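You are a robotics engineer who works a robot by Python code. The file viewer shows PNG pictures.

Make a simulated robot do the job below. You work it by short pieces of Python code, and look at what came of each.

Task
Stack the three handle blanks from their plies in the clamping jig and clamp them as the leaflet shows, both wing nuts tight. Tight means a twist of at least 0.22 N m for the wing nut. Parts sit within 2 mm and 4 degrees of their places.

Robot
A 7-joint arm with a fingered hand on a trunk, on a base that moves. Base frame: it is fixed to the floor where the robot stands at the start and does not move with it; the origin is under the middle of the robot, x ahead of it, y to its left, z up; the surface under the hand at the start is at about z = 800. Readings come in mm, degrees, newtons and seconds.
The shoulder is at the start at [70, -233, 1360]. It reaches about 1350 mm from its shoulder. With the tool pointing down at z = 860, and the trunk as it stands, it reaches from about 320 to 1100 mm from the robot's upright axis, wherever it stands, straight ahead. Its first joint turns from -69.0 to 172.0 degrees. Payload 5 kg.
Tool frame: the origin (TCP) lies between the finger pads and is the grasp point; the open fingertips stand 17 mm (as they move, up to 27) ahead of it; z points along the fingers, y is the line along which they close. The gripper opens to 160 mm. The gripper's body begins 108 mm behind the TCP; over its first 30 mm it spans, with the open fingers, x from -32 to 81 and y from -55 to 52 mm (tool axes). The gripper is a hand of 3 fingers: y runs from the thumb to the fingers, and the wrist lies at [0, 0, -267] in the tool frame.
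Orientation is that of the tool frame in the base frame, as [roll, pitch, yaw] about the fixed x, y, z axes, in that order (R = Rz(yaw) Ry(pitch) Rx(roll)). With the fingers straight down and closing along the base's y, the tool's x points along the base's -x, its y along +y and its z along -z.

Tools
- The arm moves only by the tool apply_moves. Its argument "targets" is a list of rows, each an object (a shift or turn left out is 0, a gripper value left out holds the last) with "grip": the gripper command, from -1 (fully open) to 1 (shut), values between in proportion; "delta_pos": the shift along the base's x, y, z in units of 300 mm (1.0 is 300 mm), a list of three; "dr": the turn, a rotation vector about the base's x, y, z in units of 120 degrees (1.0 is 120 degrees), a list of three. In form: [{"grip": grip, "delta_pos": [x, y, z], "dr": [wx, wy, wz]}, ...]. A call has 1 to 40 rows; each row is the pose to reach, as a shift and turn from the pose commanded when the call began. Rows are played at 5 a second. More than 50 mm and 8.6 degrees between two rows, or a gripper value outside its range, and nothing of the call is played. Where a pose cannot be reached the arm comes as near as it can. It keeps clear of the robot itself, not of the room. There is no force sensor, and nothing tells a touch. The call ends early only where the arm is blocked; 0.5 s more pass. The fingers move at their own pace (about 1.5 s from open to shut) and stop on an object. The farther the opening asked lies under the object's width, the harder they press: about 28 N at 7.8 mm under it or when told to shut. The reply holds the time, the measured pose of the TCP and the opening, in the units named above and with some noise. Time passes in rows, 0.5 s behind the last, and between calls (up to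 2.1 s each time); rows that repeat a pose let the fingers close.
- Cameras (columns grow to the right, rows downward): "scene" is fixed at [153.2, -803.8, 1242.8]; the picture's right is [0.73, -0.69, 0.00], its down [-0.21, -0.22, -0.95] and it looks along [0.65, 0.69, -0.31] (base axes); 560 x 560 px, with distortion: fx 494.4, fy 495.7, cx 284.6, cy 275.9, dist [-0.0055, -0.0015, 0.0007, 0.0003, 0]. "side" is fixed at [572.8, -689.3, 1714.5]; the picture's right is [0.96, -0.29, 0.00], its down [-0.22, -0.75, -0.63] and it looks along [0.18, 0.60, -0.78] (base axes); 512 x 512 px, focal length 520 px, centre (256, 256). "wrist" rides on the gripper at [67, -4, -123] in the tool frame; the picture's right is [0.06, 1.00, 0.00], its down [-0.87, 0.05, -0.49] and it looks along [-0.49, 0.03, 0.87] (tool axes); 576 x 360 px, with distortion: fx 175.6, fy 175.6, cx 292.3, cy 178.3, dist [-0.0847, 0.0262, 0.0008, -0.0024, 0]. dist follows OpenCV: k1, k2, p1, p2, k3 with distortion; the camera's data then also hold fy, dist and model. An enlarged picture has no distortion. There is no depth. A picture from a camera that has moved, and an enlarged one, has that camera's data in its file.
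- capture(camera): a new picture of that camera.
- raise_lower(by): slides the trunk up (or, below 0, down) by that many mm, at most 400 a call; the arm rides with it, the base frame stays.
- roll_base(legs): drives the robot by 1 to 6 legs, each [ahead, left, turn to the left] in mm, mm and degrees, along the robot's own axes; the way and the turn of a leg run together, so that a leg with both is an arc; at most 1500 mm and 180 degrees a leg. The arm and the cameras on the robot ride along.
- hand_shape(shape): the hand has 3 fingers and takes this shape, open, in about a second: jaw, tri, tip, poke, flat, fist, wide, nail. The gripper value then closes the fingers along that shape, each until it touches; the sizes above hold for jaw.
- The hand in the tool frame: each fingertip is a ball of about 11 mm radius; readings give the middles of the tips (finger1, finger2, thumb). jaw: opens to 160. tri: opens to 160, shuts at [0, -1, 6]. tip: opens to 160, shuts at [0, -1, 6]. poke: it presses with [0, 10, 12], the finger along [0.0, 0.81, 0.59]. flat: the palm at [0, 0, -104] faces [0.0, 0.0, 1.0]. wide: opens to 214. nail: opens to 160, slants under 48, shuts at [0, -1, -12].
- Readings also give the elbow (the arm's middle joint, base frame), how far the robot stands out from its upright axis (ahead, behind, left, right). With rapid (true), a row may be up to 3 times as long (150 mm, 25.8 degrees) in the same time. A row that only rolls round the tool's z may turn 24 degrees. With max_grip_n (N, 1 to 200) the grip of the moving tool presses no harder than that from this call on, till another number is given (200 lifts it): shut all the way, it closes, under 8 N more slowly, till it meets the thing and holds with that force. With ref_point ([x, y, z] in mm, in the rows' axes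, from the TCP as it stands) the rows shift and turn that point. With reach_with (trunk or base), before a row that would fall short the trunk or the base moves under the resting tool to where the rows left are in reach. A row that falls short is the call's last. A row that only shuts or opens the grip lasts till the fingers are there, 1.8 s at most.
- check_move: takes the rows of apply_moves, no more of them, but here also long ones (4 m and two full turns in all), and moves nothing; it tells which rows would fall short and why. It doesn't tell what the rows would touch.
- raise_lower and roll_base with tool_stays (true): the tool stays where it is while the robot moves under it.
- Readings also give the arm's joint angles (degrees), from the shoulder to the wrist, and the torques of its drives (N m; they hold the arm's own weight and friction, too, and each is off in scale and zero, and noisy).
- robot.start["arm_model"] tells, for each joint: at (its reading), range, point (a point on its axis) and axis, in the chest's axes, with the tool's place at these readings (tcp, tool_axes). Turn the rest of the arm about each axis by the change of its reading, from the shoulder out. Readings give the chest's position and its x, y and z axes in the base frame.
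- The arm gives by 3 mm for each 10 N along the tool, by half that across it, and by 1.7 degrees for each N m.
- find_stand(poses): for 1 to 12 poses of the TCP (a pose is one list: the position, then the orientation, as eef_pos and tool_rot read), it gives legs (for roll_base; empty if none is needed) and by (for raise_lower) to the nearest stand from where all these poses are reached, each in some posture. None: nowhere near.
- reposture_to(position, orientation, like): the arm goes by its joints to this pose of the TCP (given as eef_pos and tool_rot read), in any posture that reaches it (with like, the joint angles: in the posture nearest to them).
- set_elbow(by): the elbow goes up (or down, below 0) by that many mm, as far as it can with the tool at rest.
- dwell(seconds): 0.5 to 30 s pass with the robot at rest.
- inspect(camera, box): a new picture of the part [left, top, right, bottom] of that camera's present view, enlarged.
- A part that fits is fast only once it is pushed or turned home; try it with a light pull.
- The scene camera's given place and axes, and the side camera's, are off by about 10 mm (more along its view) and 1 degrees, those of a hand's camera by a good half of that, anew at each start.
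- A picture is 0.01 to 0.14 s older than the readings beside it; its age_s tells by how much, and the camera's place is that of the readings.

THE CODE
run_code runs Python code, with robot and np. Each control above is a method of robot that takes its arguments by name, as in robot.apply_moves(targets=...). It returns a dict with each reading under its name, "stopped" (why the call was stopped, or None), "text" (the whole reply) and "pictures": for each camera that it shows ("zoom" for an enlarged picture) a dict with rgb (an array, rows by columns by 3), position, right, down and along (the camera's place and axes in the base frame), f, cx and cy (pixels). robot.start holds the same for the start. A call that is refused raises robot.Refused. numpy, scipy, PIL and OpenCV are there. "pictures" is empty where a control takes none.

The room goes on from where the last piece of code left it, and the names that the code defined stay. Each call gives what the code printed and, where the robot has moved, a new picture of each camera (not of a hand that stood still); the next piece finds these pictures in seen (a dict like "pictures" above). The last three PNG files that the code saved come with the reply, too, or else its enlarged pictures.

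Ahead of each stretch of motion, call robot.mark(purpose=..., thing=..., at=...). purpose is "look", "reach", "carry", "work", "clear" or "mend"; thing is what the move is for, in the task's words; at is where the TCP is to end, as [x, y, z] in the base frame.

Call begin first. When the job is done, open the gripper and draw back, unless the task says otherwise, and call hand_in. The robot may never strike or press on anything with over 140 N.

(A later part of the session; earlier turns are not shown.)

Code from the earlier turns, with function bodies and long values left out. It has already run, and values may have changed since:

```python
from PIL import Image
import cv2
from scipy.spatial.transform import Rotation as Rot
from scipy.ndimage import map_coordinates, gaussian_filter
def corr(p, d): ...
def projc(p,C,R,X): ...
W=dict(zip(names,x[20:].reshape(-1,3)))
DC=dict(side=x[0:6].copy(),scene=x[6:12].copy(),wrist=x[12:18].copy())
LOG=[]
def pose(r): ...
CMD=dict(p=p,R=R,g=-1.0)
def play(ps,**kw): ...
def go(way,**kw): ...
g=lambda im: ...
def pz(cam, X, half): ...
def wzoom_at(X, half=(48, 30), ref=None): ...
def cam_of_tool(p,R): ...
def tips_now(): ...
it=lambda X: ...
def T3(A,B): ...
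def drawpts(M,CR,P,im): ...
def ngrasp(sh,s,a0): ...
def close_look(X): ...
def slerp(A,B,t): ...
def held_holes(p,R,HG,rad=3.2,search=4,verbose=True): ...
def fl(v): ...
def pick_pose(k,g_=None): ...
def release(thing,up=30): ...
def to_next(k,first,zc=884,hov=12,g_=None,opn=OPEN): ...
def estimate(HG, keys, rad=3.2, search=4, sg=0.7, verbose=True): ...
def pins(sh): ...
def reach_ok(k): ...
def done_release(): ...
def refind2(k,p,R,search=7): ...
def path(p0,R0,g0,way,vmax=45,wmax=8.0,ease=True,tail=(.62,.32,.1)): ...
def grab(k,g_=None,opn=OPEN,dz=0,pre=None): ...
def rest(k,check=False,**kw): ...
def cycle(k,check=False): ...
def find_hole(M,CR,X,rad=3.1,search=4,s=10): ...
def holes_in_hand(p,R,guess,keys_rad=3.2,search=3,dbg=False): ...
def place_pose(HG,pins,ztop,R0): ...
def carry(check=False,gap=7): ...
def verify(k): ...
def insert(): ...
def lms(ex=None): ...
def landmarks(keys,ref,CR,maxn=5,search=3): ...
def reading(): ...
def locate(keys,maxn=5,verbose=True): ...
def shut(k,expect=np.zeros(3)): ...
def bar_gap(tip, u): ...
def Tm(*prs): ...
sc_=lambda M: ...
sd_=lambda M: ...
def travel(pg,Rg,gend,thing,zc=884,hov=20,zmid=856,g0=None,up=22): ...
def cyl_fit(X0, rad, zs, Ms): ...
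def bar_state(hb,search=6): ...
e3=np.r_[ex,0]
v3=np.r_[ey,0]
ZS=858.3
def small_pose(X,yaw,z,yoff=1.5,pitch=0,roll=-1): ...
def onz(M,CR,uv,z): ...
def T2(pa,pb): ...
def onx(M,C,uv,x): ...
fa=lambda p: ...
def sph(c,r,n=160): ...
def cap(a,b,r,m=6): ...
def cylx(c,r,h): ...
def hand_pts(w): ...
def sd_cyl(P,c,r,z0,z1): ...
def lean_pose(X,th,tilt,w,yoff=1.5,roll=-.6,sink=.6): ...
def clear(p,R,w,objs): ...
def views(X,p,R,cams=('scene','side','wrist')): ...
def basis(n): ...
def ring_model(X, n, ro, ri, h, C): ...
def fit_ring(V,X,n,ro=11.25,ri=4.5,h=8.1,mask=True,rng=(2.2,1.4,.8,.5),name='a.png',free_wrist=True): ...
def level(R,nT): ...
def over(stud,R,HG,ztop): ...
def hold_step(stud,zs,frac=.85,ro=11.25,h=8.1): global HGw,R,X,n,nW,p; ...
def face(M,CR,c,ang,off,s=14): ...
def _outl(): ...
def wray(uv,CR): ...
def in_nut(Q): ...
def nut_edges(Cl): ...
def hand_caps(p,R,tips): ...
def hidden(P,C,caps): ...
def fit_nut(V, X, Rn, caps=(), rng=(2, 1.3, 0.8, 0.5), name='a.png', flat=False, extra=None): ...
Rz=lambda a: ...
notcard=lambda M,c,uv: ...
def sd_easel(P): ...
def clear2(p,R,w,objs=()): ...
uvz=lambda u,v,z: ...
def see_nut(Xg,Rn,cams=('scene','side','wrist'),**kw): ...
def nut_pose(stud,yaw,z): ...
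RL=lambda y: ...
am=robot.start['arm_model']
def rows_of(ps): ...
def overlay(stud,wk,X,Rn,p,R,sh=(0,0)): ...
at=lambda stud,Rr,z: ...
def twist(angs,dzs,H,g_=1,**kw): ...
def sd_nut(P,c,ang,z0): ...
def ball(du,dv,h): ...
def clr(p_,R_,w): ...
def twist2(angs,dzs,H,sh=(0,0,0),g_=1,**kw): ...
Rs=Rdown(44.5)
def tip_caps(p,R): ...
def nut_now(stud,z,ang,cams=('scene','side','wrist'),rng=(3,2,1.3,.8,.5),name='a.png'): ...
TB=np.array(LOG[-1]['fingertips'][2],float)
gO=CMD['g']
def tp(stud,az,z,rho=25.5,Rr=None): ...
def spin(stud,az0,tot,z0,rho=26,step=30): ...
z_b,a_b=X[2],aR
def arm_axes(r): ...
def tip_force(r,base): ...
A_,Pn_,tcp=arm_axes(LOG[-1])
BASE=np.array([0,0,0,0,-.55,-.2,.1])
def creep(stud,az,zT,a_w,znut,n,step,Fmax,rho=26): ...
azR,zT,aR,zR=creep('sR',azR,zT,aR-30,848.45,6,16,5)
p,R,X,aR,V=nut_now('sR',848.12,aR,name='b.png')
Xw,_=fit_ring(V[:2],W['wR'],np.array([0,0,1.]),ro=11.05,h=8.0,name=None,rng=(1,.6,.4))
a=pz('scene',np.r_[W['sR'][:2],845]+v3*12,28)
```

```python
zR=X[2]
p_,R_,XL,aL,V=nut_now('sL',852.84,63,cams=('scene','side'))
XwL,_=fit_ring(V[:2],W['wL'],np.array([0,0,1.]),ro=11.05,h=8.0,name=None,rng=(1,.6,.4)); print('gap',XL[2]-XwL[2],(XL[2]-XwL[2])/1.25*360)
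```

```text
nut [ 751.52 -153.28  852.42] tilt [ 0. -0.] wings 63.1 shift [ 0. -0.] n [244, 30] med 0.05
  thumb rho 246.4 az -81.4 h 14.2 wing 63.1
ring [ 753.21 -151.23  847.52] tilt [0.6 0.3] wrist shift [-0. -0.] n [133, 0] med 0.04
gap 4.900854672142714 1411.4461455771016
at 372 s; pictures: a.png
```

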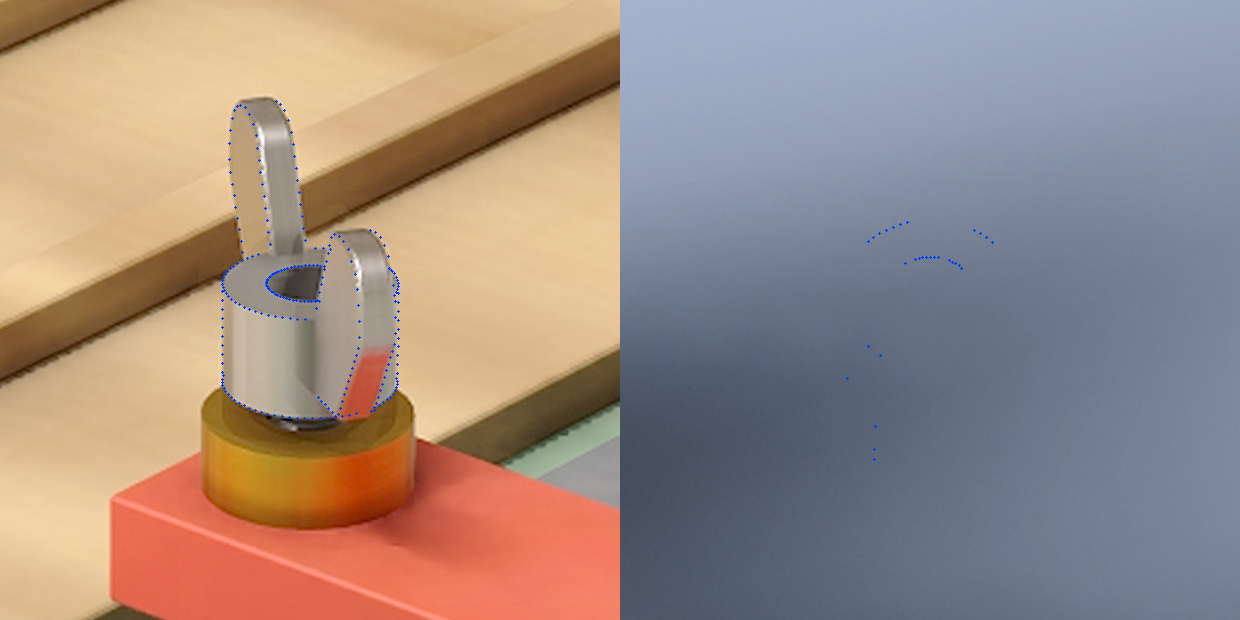

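```python
W['sL']=np.array([750.95,-153.9,ZS])
p0=CMD['p'].copy()
a1=tp('sR',azR+14,zT+8,27)[0]; a2=tp('sR',azR+22,zT+26,34)[0]
pe=tp('sL',135,852.84+20,26)[0]
ps=go([(a1,Rs,gO),(a2,Rs,gO),((a2+pe)/2+[0,0,22],Rs,gO),(pe+[0,-6,24],Rs,gO),(pe,Rs,gO)],vmax=42)
print(len(ps),robot.check_move(targets=rows_of(ps))['text'][:40],[round(min(sd_cyl(p_+R_.apply(sph(TB,13)),W[s],23.5,840,zz).min() for s,zz in(('sL',876.5),)),1) for p_,R_,_ in ps])
robot.mark(purpose='reach',thing='wing nut',at=fl(pe))
r=play(ps); print(r['fingertips'],r['joint angles'],r['joint torques'],tip_force(r,BASE))
p,R,X,aL,V=nut_now('sL',852.84,63)
XwL,_=fit_ring(V[:2],W['wL'],np.array([0,0,1.]),ro=11.05,h=8.0,name=None,rng=(1,.6,.4)); print('gap',X[2]-XwL[2],(X[2]-XwL[2])/1.25*360)
```

```text
10 every row is in reach
fingertips at the  [np.float64(204.9), np.float64(172.0), np.float64(132.4), np.float64(92.9), np.float64(54.7), np.float64(22.2), np.float64(11.2), np.float64(0.6), np.float64(-7.3), np.float64(-9.1)]
t 374.4 pos [788.1, -193.0, 874.1] rot [-179.9, 0.2, 44.6] err [-1.4  1.1 -3.4] [-0.07  0.21  0.1 ] w 140.6 stopped None
[[14.4, 80.8, 6.4], [-15.0, 80.9, 7.1], [0.1, -82.1, 4.6]] [71.2, 59.6, -89.7, 85.4, -73.3, -8.4, 160.6] [40.07, 12.4, 19.82, 1.54, -0.21, -0.5, 0.24] [ 1.39517045 -0.46143242]
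nut [ 750.88 -153.95  852.82] tilt [0. 0.] wings 62.9 shift [ 0.7 -0. ] n [245, 308, 296] med 0.03
  thumb rho 28.0 az 137.3 h 17.4 wing 62.9
ring [ 751.3  -153.29  848.85] tilt [0.6 0.4] wrist shift [0. 0.] n [134, 104] med 0.03
gap 3.9745225353296973 1144.6624901749528
at 374 s; pictures: scene, wrist, side, a.png
```

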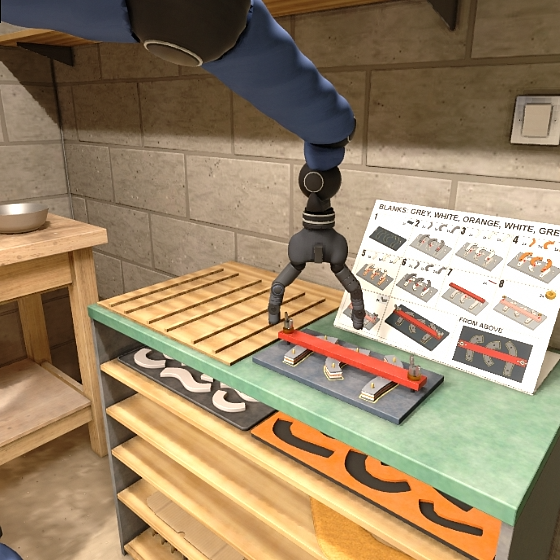

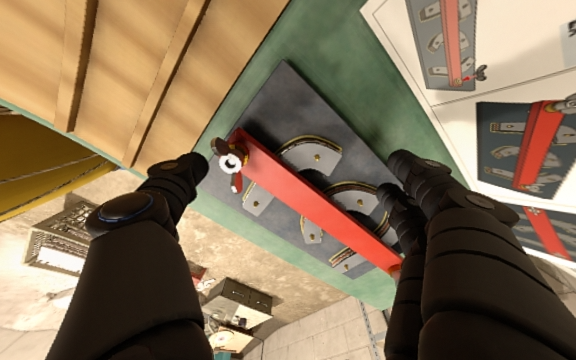

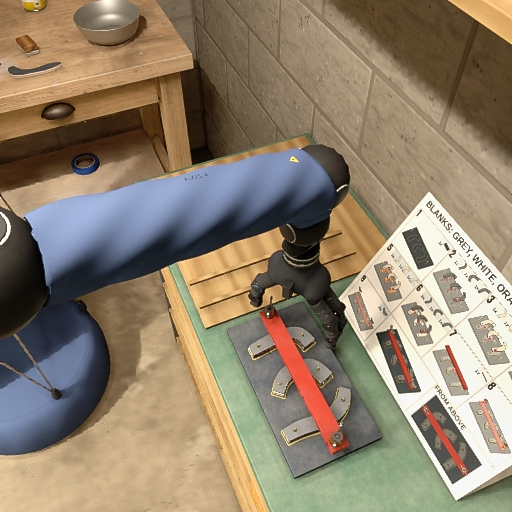

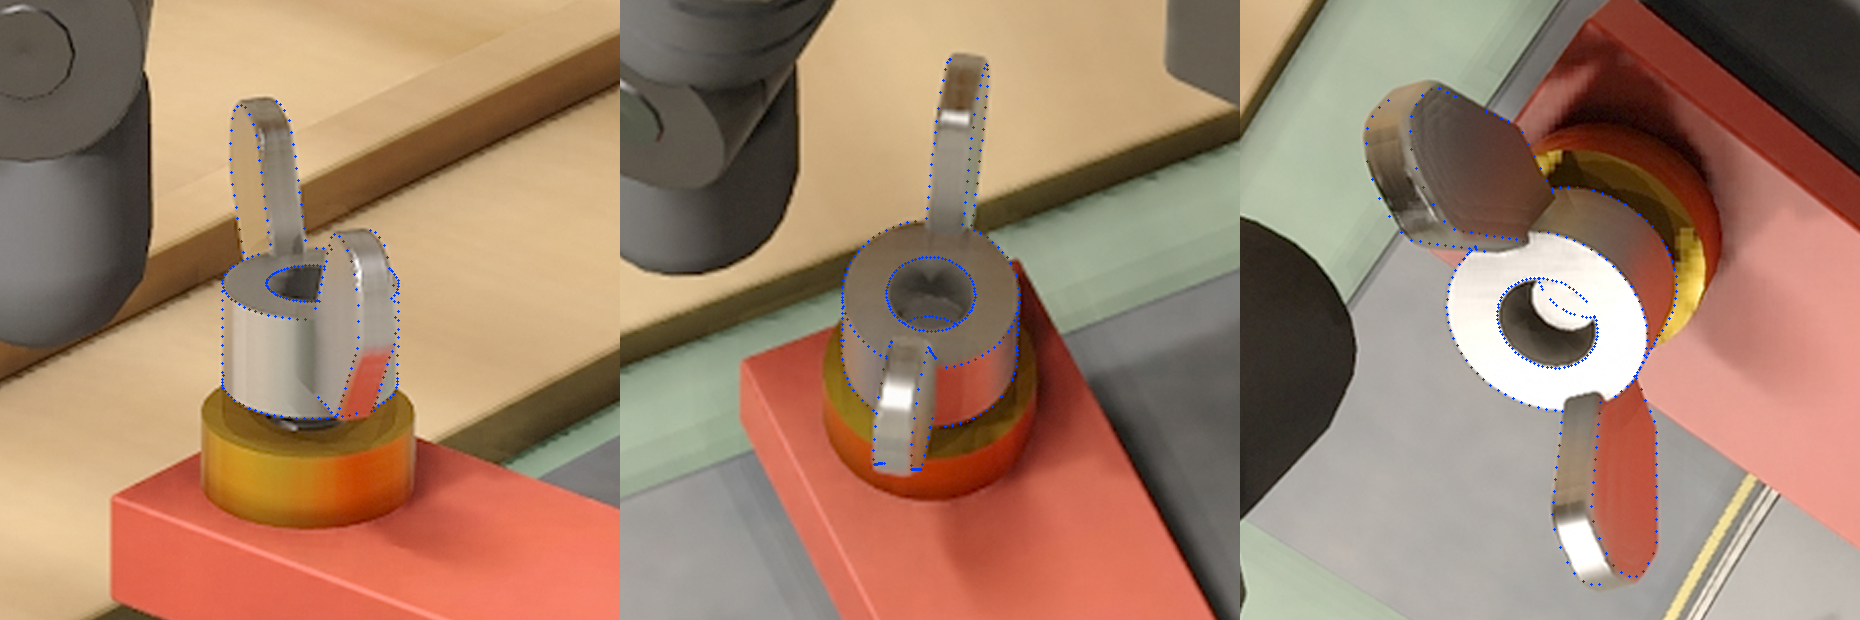

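```python
W['sL']=np.r_[X[:2],ZS]; zL0,aL0=X[2],aL
BASE=np.array([0,0,0,0,-.25,-.4,.18])
off=np.array([.8,-.6,0]); 
zT=852.82+17.5+2.2
d=np.r_[np.arange(0,1086,31),1106,1116]
ps=[tp('sL',120,zT,26)]+[tp('sL',95-a_,zT-a_/360*1.25,26) for a_ in d]; ps=[(p_+off*.5,R_,g_) for p_,R_,g_ in ps]
t=robot.check_move(targets=rows_of(ps))['text']; print(len(ps),t[:100])
P=np.vstack([p_+R_.apply(np.array([[x,y,z] for x in(-28,28) for y,z in((95,17),(92,-20),(85,-60))]+[[83,0,-112]])) for p_,R_,_ in ps]); e_=(883+(P[:,2]-803)*.567-P@e3).min(); print('easel',e_)
assert t.startswith('every') and e_>15
robot.mark(purpose='work',thing='wing nut',at=fl(ps[-1][0]))
r=play(ps); azL=95-d[-1]; zT-=d[-1]/360*1.25; print(r['joint torques'],tip_force(r,BASE))
p,R,X,aL,V=nut_now('sL',zL0-3.86,azL-31,rng=(4,3,2,1.3,.8,.5)); print('turned',aL0-aL,'sank',zL0-X[2])
XwL,_=fit_ring(V[:2],XwL,np.array([0,0,1.]),ro=11.05,h=8.0,name=None,rng=(1,.6,.4)); print('gap',X[2]-XwL[2])
```

```text
39 every row is in reach
fingertips at the last pose, as now bent (base frame): [[888.0, -237.0, 866.0]
easel 30.253324429102463
t 382.6 pos [820.1, -188.0, 872.2] rot [180.0, 0.1, 44.6] err [-1.5  2.5 -1.1] [-0.07  0.07  0.1 ] w 141.0 stopped None
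[41.23, 12.41, 19.85, 0.96, 0.13, -0.81, 0.22] [ 1.55157765 -0.97336785]
nut [ 750.97 -153.8   848.92] tilt [0. 0.] wings 30.2 shift [ 0.7 -0.3] n [226, 277, 257] med 0.07
  thumb rho 27.9 az 68.6 h 18.0 wing -1049.8
turned 1112.7124760937659 sank 3.900014523473942
ring [ 751.44 -153.25  848.77] tilt [0.3 0.4] wrist shift [0. 0.] n [95, 94] med 0.02
gap 0.1504691786302601
at 383 s; pictures: scene, wrist, side, a.png
```

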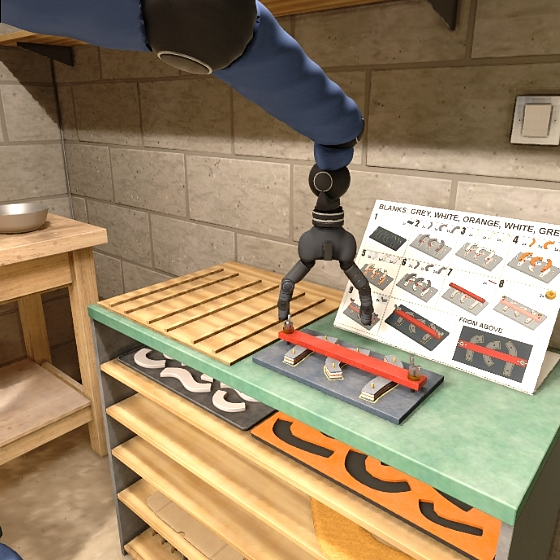

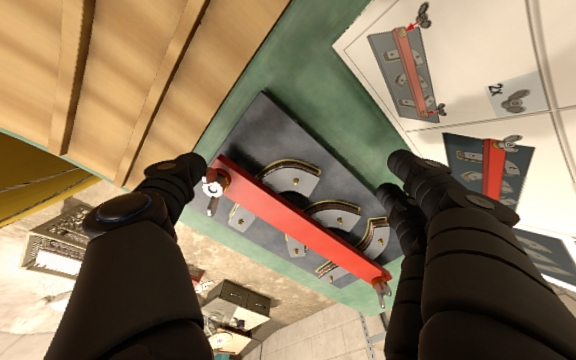

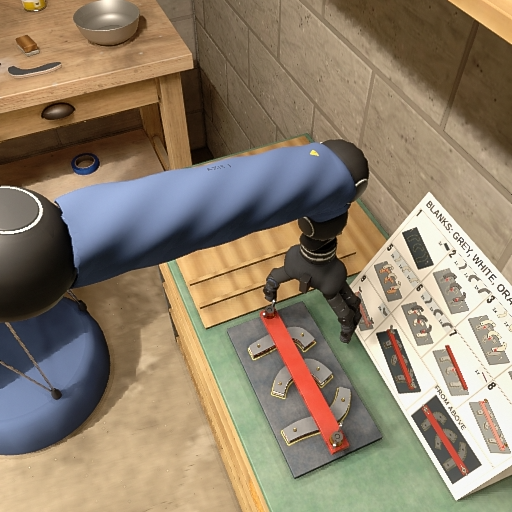

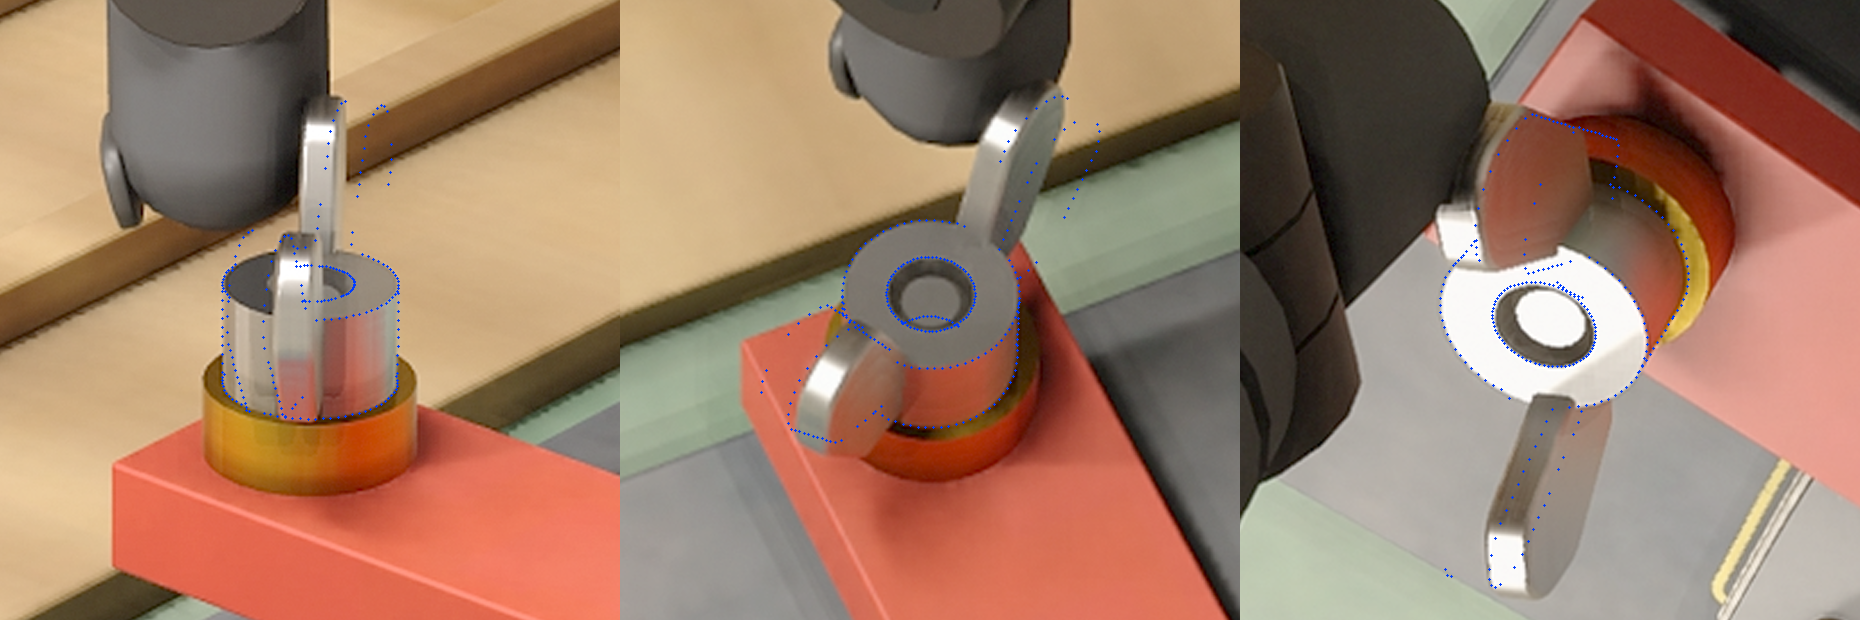

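```python
def wing_angle(stud,z,a0,span=25,cams=('scene','side','wrist'),name='a.png'):
    p,R,_=reading(); Xg=np.r_[W[stud][:2],z]; V=[]; caps=tip_caps(p,R)
    for c in cams:
        if c=='wrist':
            M=wzoom_at(Xg+[0,0,9],half=(48,40))
            if M is not None: V.append((M,cam_of_tool(p,R),c))
        else: M=pz(c,Xg+[0,0,9],26); V.append((M,corr(M,DC[c]),c))
    A=np.arange(a0-span,a0+span+.1,1.5); sc=np.zeros(len(A))
    for M,CR,c in V:
        im=gaussian_filter(np.log(M['rgb'].astype(float)+20),(1.2,1.2,0)); gy,gx=np.gradient(im,axis=(0,1))
        shs=[np.zeros(3)] if c!='wrist' else [CR[1][:,:2]@[i,j] for i in(-1.2,-.6,0,.6,1.2) for j in(-1.8,-1.2,-.6,0,.6,1.2)]
        for i,a_ in enumerate(A):
            Rr=Rz(a_); Pl,Tl=nut_edges(Rr.inv().apply(CR[0]-Xg)); P=Xg+Rr.apply(Pl); ok=~hidden(P,CR[0],caps); P=P[ok]; T=Rr.apply(Tl[ok]); best=0
            if not len(P): continue
            for o in shs:
                uv=projc(M,*CR,P+o); t=projc(M,*CR,P+o+.1*T)-uv; t/=np.linalg.norm(t,axis=1)[:,None]+1e-9
                ii=np.clip(uv[:,1].round().astype(int),0,im.shape[0]-1); jj=np.clip(uv[:,0].round().astype(int),0,im.shape[1]-1)
                e=np.linalg.norm(gx[ii,jj]*t[:,1:]-gy[ii,jj]*t[:,:1],axis=1); best=max(best,(np.minimum(e,.05)-.012).sum())
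            sc[i]+=best
    a1=A[sc.argmax()]
    import io,contextlib
    with contextlib.redirect_stdout(io.StringIO()): X,Rn=fit_nut(V,Xg,Rz(a1),caps=caps,rng=(1.3,.8,.5),name=name,flat=True)
    w=Rn.apply([1.,0,0]); a=np.degrees(np.arctan2(w[1],w[0])); return p,R,X,a1+(a-a1+180)%360-180,V
OFF={'sL':np.array([.8,-1.4,0]),'sR':np.array([.6,-.5,0])}; HIST=[]
def push(stud,az,zT,a_w,znut,step,rho=24.5,rows=None):
    m=rows or int(np.ceil(abs(step)/22)); ps=[tp(stud,az-step*(i+1)/m,zT-step*(i+1)/m/360*1.25,rho) for i in range(m)]; ps=[(p_+OFF[stud],R_,g_) for p_,R_,g_ in ps]
    r=robot.apply_moves(targets=rows_of(ps)); LOG.append(r); CMD.update(p=ps[-1][0]); az-=step; zT-=step/360*1.25
    F=tip_force(r,BASE); p_,R_,X_,a_,V_=wing_angle(stud,znut-step/720*1.25,a_w-step*.5,span=abs(step)*.5+14)
    T=p_+R_.apply(r['fingertips'][2])-np.r_[W[stud][:2],znut]; e=np.array([np.cos(np.radians(a_)),np.sin(np.radians(a_))]); rc=T[:2]@e
    C=e*min(rc,22.5)+np.array([-e[1],e[0]])*1.9; tq=-(C[0]*F[1]-C[1]*F[0])/1000
    print('az',az,'wing %.1f moved %.1f'%(a_,a_w-a_),'z %.2f'%X_[2],'xy',(X_-W[stud])[:2].round(1),'F',F.round(1),'r %.1f torque %.3f'%(rc,tq),'err',(p_-CMD['p']).round(1),r['fingertips'][2],r['joint torques'][4:],r['stopped'])
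    HIST.append((stud,a_,tq,F)); return az,zT,a_,znut-(a_w-a_)/360*1.25,F,tq
p,R,X,aL,V=wing_angle('sL',848.95,-1040); print(aL,X); zL=X[2]
for i,st in enumerate((50,40,30,30,25,25,20,20)):
    azL,zT,aL,zL,F,tq=push('sL',azL,zT,aL,zL,st)
    if np.linalg.norm(F)>3.5: break
```

```text
-1038.7188233881036 [ 750.89353572 -153.86740343  848.95157976]
az -1071 wing -1104.0 moved 65.3 z 848.74 xy [0.  0.1] F [-0.2 -2. ] r 20.0 torque 0.039 err [-2.2  2.1 -1.4] [-0.1, -80.4, 5.3] [-0.57, -0.87, 0.02] None
az -1111 wing -1144.4 moved 40.4 z 848.63 xy [0. 0.] F [-2.4 -2.1] r 22.2 torque 0.070 err [-1.2  0.6 -1.1] [-0.1, -80.4, 5.3] [-1.32, -0.7, -0.13] None
az -1141 wing -1172.2 moved 27.8 z 848.55 xy [ 0. -0.] F [-6.2 -2.5] r 20.6 torque 0.132 err [-0.4  2.  -0.5] [-0.1, -80.5, 4.9] [-2.76, -0.5, -0.29] None
at 386 s; pictures: scene, wrist, side, a.png
```

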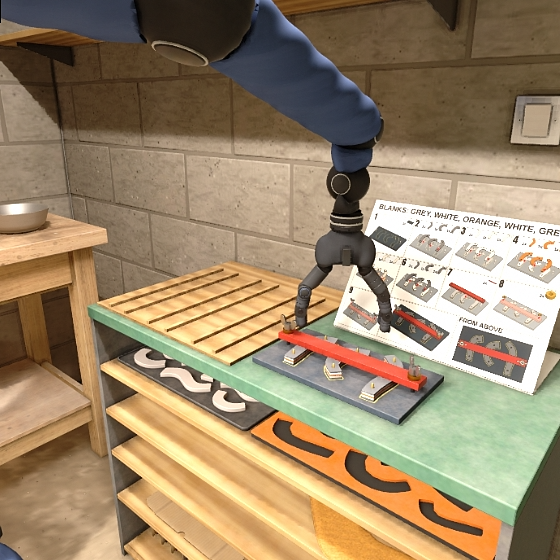

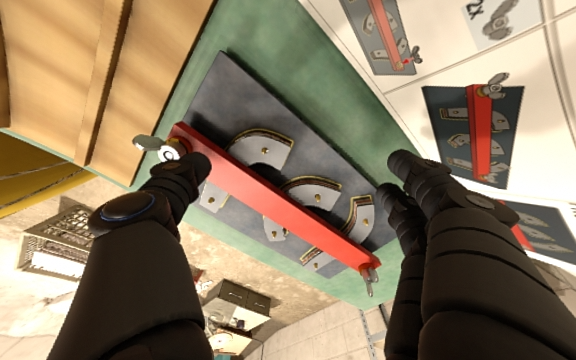

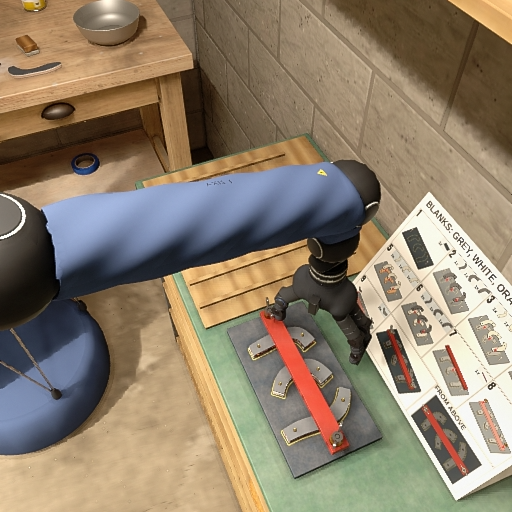

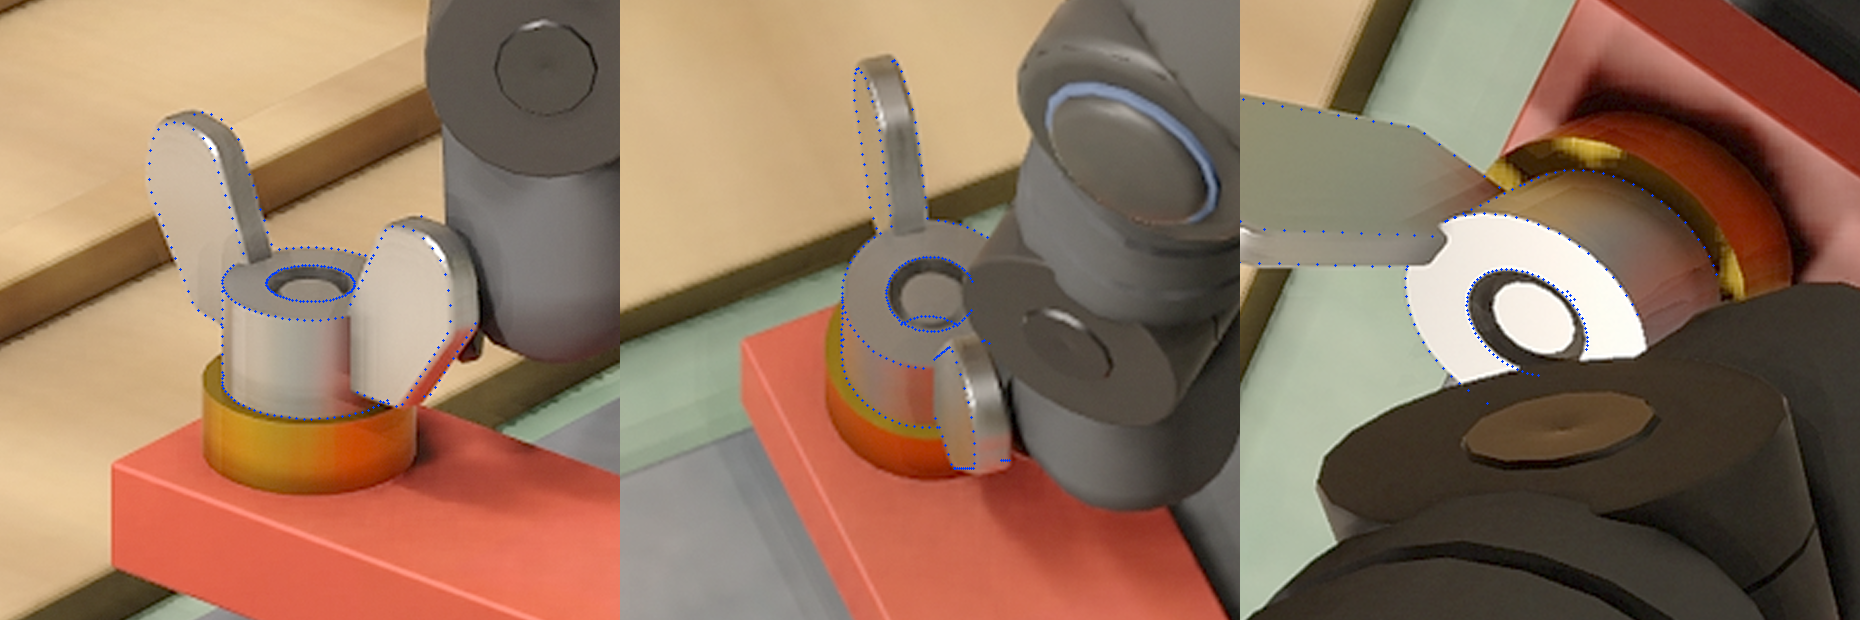

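```python
for i in range(8):
    st=16 if tq<.2 else 10
    azL,zT,aL,zL,F,tq=push('sL',azL,zT,aL,zL,st)
    if tq>.33 or np.linalg.norm(F)>19: break
```

```text
az -1157 wing -1189.0 moved 16.8 z 848.47 xy [0.  0.1] F [-7.7 -1.9] r 21.4 torque 0.150 err [-0.9  0.7 -1. ] [-0.1, -80.5, 4.9] [-3.09, -0.15, -0.51] None
az -1173 wing -1199.2 moved 10.2 z 848.57 xy [-0.2 -0.2] F [-8.5  1.3] r 23.9 torque 0.188 err [-1.  -0.9 -1. ] [-0.1, -80.5, 4.9] [-3.02, 0.74, -0.32] None
az -1189 wing -1209.3 moved 10.1 z 848.80 xy [-0.6 -0.7] F [-10.4   2. ] r 23.0 torque 0.219 err [ 1.7 -0.4 -0.7] [-0.6, -78.4, 6.1] [-3.63, 1.09, -0.29] None
az -1199 wing -1217.7 moved 8.4 z 848.52 xy [-0.2 -0.3] F [-14.6   4.6] r 21.2 torque 0.296 err [ 2.4 -1.6 -0.5] [0.2, -80.1, 6.0] [-4.61, 2.24, -0.62] None
az -1209 wing -1224.4 moved 6.7 z 848.85 xy [-0.9 -1. ] F [-17.    6.3] r 20.6 torque 0.330 err [ 3.2 -2.2 -1. ] [0.2, -80.1, 6.0] [-5.08, 2.99, -0.87] None
az -1219 wing -1228.5 moved 4.1 z 848.06 xy [0.1 0.2] F [-18.1   8.8] r 20.6 torque 0.370 err [ 3.6 -4.   1.1] [0.3, -78.0, 6.3] [-5.25, 3.68, -0.56] None
at 390 s; pictures: scene, wrist, side, a.png
```

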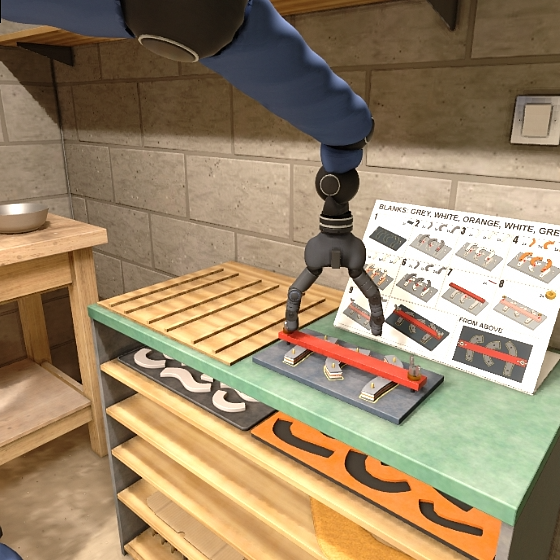

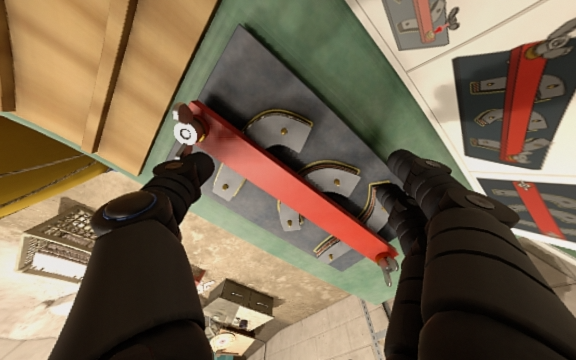

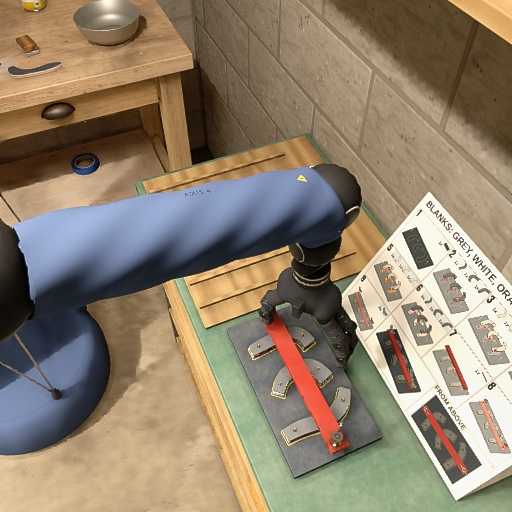

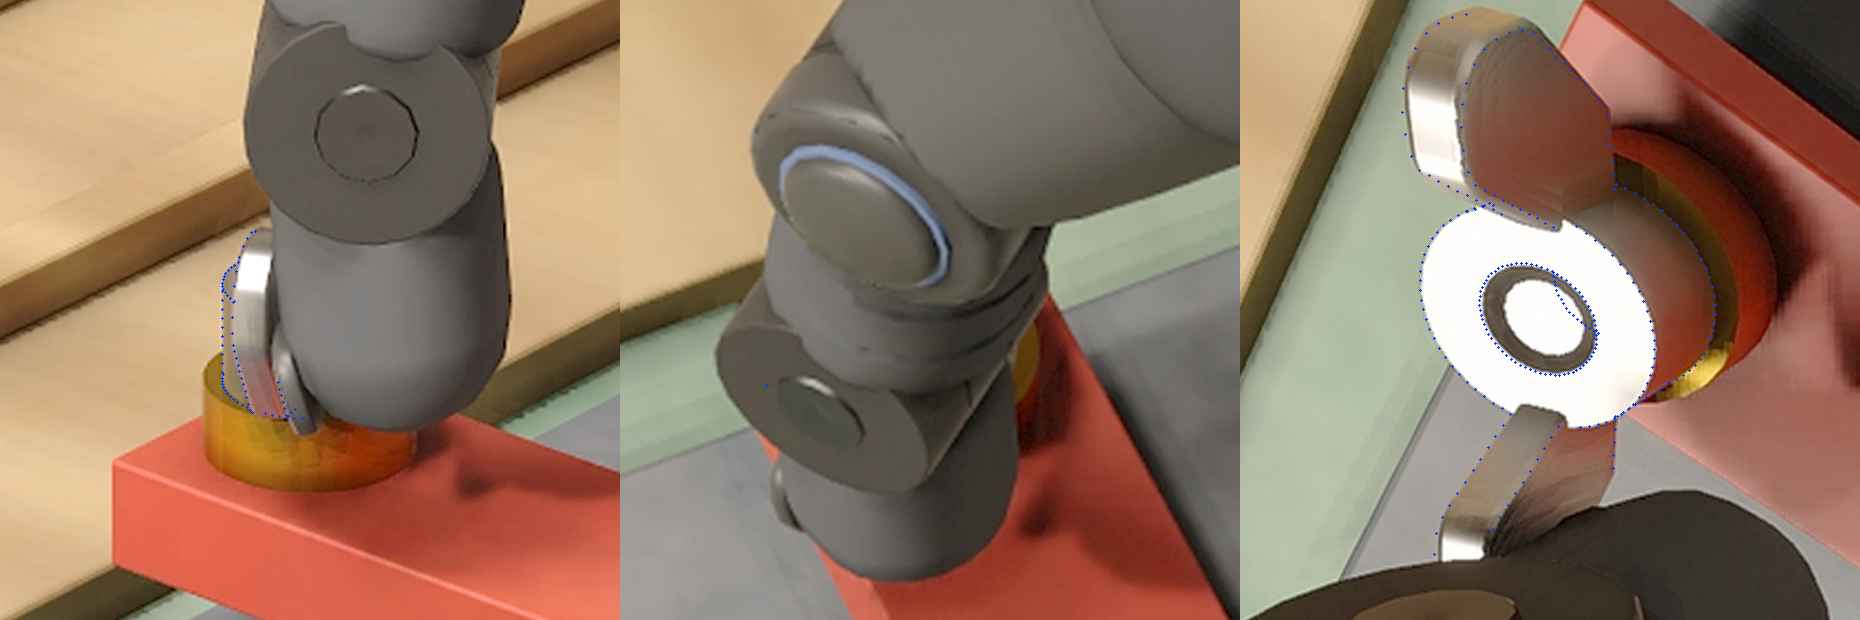

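```python
aL_t=aL
a1=tp('sL',azL+24,zT,26)[0]; a2=tp('sL',azL+36,zT+12,31)[0]; a3=tp('sL',azL+40,zT+26,52)[0]
zTR=848.1+17.5+2.0; pe=tp('sR',112,zTR,25)[0]+OFF['sR']
robot.mark(purpose='clear',thing='wing nut',at=fl(a2))
r=play([(tp('sL',azL+13,zT,25)[0]+OFF['sL'],Rs,gO),(a1,Rs,gO),(a2,Rs,gO)]); print(r['joint torques'],tip_force(r,BASE))
p,R,X,aL2,V=wing_angle('sL',848.33,aL,span=12,name='b.png'); print('left after release',aL2-aL_t,X)
ps=go([(a3,Rs,gO),((a3+pe)/2+[0,0,18],Rs,gO),(pe+[-3,18,18],Rs,gO),(pe,Rs,gO)],vmax=42)
print(len(ps),robot.check_move(targets=rows_of(ps))['text'][:40],[round(float(sd_nut(p_+R_.apply(sph(TB,13)),W['sR'],51.4,848.1).min()),1) for p_,R_,_ in ps])
robot.mark(purpose='reach',thing='wing nut',at=fl(pe))
r=play(ps); print(r['joint torques'],tip_force(r,BASE))
p,R,X,aR,V=wing_angle('sR',848.1,aR,span=12); print(aR,X)
```

```text
t 390.9 pos [800.6, -243.9, 883.2] rot [179.1, 0.1, 44.3] err [-0.3 -1.2 -1.5] [-0.71 -0.56 -0.2 ] w 142.7 stopped None
[37.07, 8.22, 19.45, 4.67, -0.93, 1.77, 0.42] [-4.44745826  7.09647114]
left after release 0.049962607940642556 [ 751.00951488 -153.69136223  848.2556082 ]
8 every row is in reach
fingertips at the  [99.0, 99.0, 99.0, 86.3, 46.5, 16.3, 8.2, 4.7]
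t 392.9 pos [830.4, -456.9, 871.7] rot [-179.9, 0.0, 44.5] err [-1.5  1.6 -0.6] [0.07 0.07 0.  ] w 141.9 stopped None
[42.0, 13.34, 15.63, -2.01, -0.21, -0.3, 0.06] [-0.02525651  0.04592924]
-1028.6440884303634 [ 783.65561371 -422.59237518  848.12501661]
at 393 s; pictures: scene, wrist, side, b.png, a.png
```

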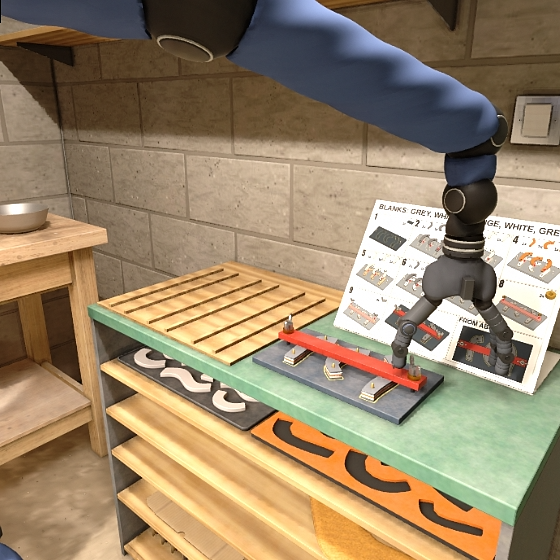

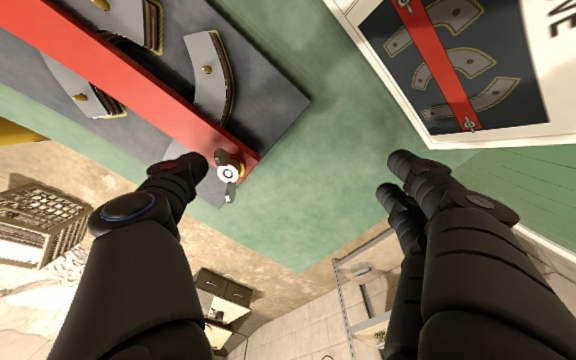

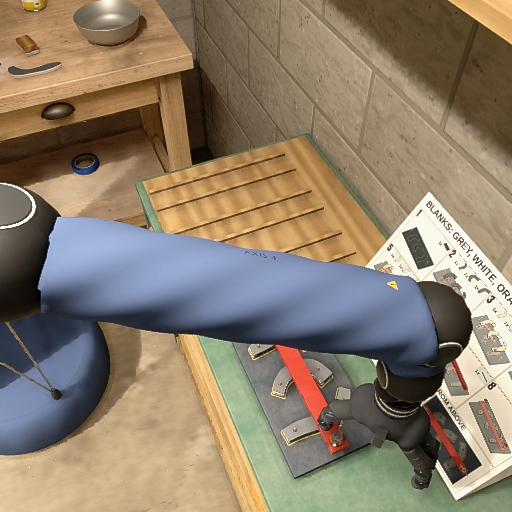

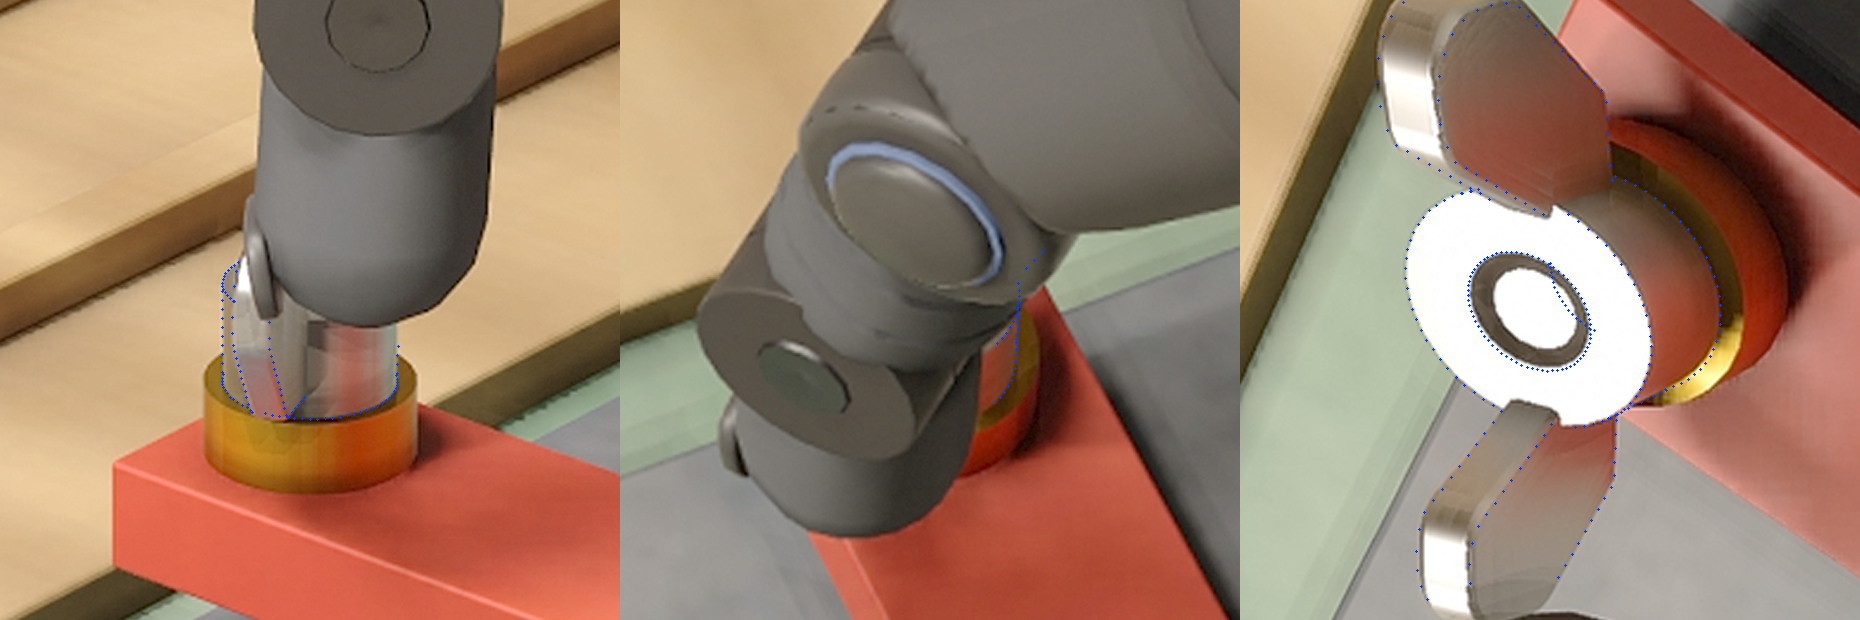

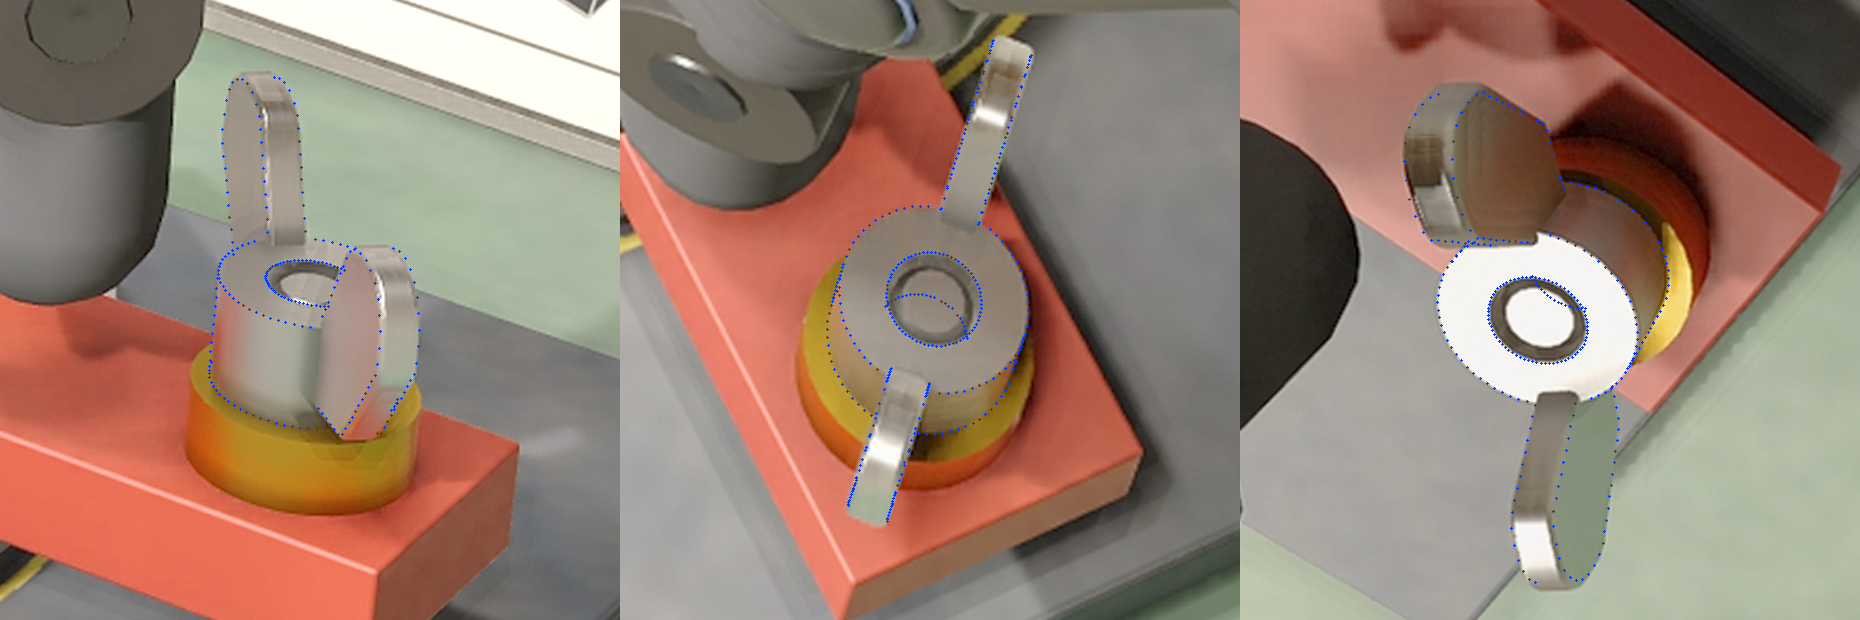

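```python
print(LOG[-2]['fingertips'])
BASE=np.array([0,0,0,0,-.25,-.3,.1]); azR=112.; zR=848.1; tq=0
robot.mark(purpose='work',thing='wing nut',at=fl(tp('sR',40,zTR)[0]))
azR,zTR,aR,zR,F,tq=push('sR',azR,zTR+.8,aR+8,zR,38,rho=24.5)
for i in range(10):
    if tq>.34 or np.linalg.norm(F)>20: break
    st=20 if tq<.12 else 15 if tq<.2 else 9
    azR,zTR,aR,zR,F,tq=push('sR',azR,zTR,aR,zR,st)
```

```text
[[14.4, 80.8, 6.4], [-15.0, 80.9, 7.1], [0.2, -92.3, 1.3]]
az 74.0 wing -1028.9 moved 8.3 z 848.10 xy [-0. -0.] F [ 1.2 -1.4] r 23.7 torque 0.040 err [-0.6  2.6 -2.5] [-0.3, -83.4, 5.5] [0.26, -0.63, 0.08] None
az 54.0 wing -1037.7 moved 8.8 z 848.06 xy [-0.  0.] F [ 4.8 -3.1] r 21.7 torque 0.122 err [-2.3  1.4 -3.3] [-0.6, -86.8, 2.7] [1.63, -0.91, 0.24] None
az 39.0 wing -1060.5 moved 22.7 z 848.03 xy [-0.  0.] F [ 5.  -5.2] r 20.1 torque 0.138 err [-3.6  2.2 -3. ] [0.4, -83.1, 4.4] [1.92, -1.39, 0.08] None
az 24.0 wing -1073.1 moved 12.7 z 847.97 xy [-0.  0.] F [ 4.8 -8.4] r 20.4 torque 0.189 err [-1.8  3.6 -3. ] [0.1, -85.2, 4.5] [2.2, -2.19, -0.12] None
az 9.0 wing -1094.2 moved 21.1 z 847.89 xy [-0.  0.] F [ 1.  -8.8] r 25.0 torque 0.192 err [ 0.5  3.7 -2.3] [0.2, -79.5, 6.3] [1.04, -2.48, -0.39] None
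az -6.0 wing -1102.8 moved 8.5 z 847.90 xy [-0.1  0. ] F [  0.  -10.1] r 24.7 torque 0.218 err [ 1.4  3.7 -1.3] [-0.4, -81.1, 5.4] [0.98, -2.82, -0.61] None
az -15.0 wing -1110.3 moved 7.5 z 847.86 xy [-0.1  0. ] F [ -2.4 -10.3] r 24.9 torque 0.232 err [ 2.   3.1 -1.4] [0.2, -81.7, 5.3] [0.22, -3.11, -0.66] None
az -24.0 wing -1114.0 moved 3.7 z 847.84 xy [-0.1  0. ] F [ -3.1 -10.1] r 25.2 torque 0.233 err [ 3.7  5.4 -1.5] [0.2, -81.7, 5.3] [-0.02, -3.13, -0.69] None
az -33.0 wing -1124.7 moved 10.7 z 847.80 xy [-0.  0.] F [-6.1 -8.5] r 26.6 torque 0.235 err [ 3.3  3.6 -2.1] [0.0, -79.7, 5.6] [-1.14, -2.96, -0.78] None
az -42.0 wing -1125.3 moved 0.6 z 847.80 xy [-0.  0.] F [-10.6  -6.7] r 32.0 torque 0.270 err [ 5.1  3.4 -1.6] [0.4, -76.1, 5.7] [-2.85, -2.9, -0.92] None
az -51.0 wing -1132.5 moved 7.2 z 847.78 xy [-0.  0.] F [-13.4  -3.8] r 31.3 torque 0.282 err [ 7.4  2.2 -2. ] [-0.2, -78.3, 6.3] [-4.2, -2.36, -1.0] None
at 401 s; pictures: scene, wrist, side, a.png
```

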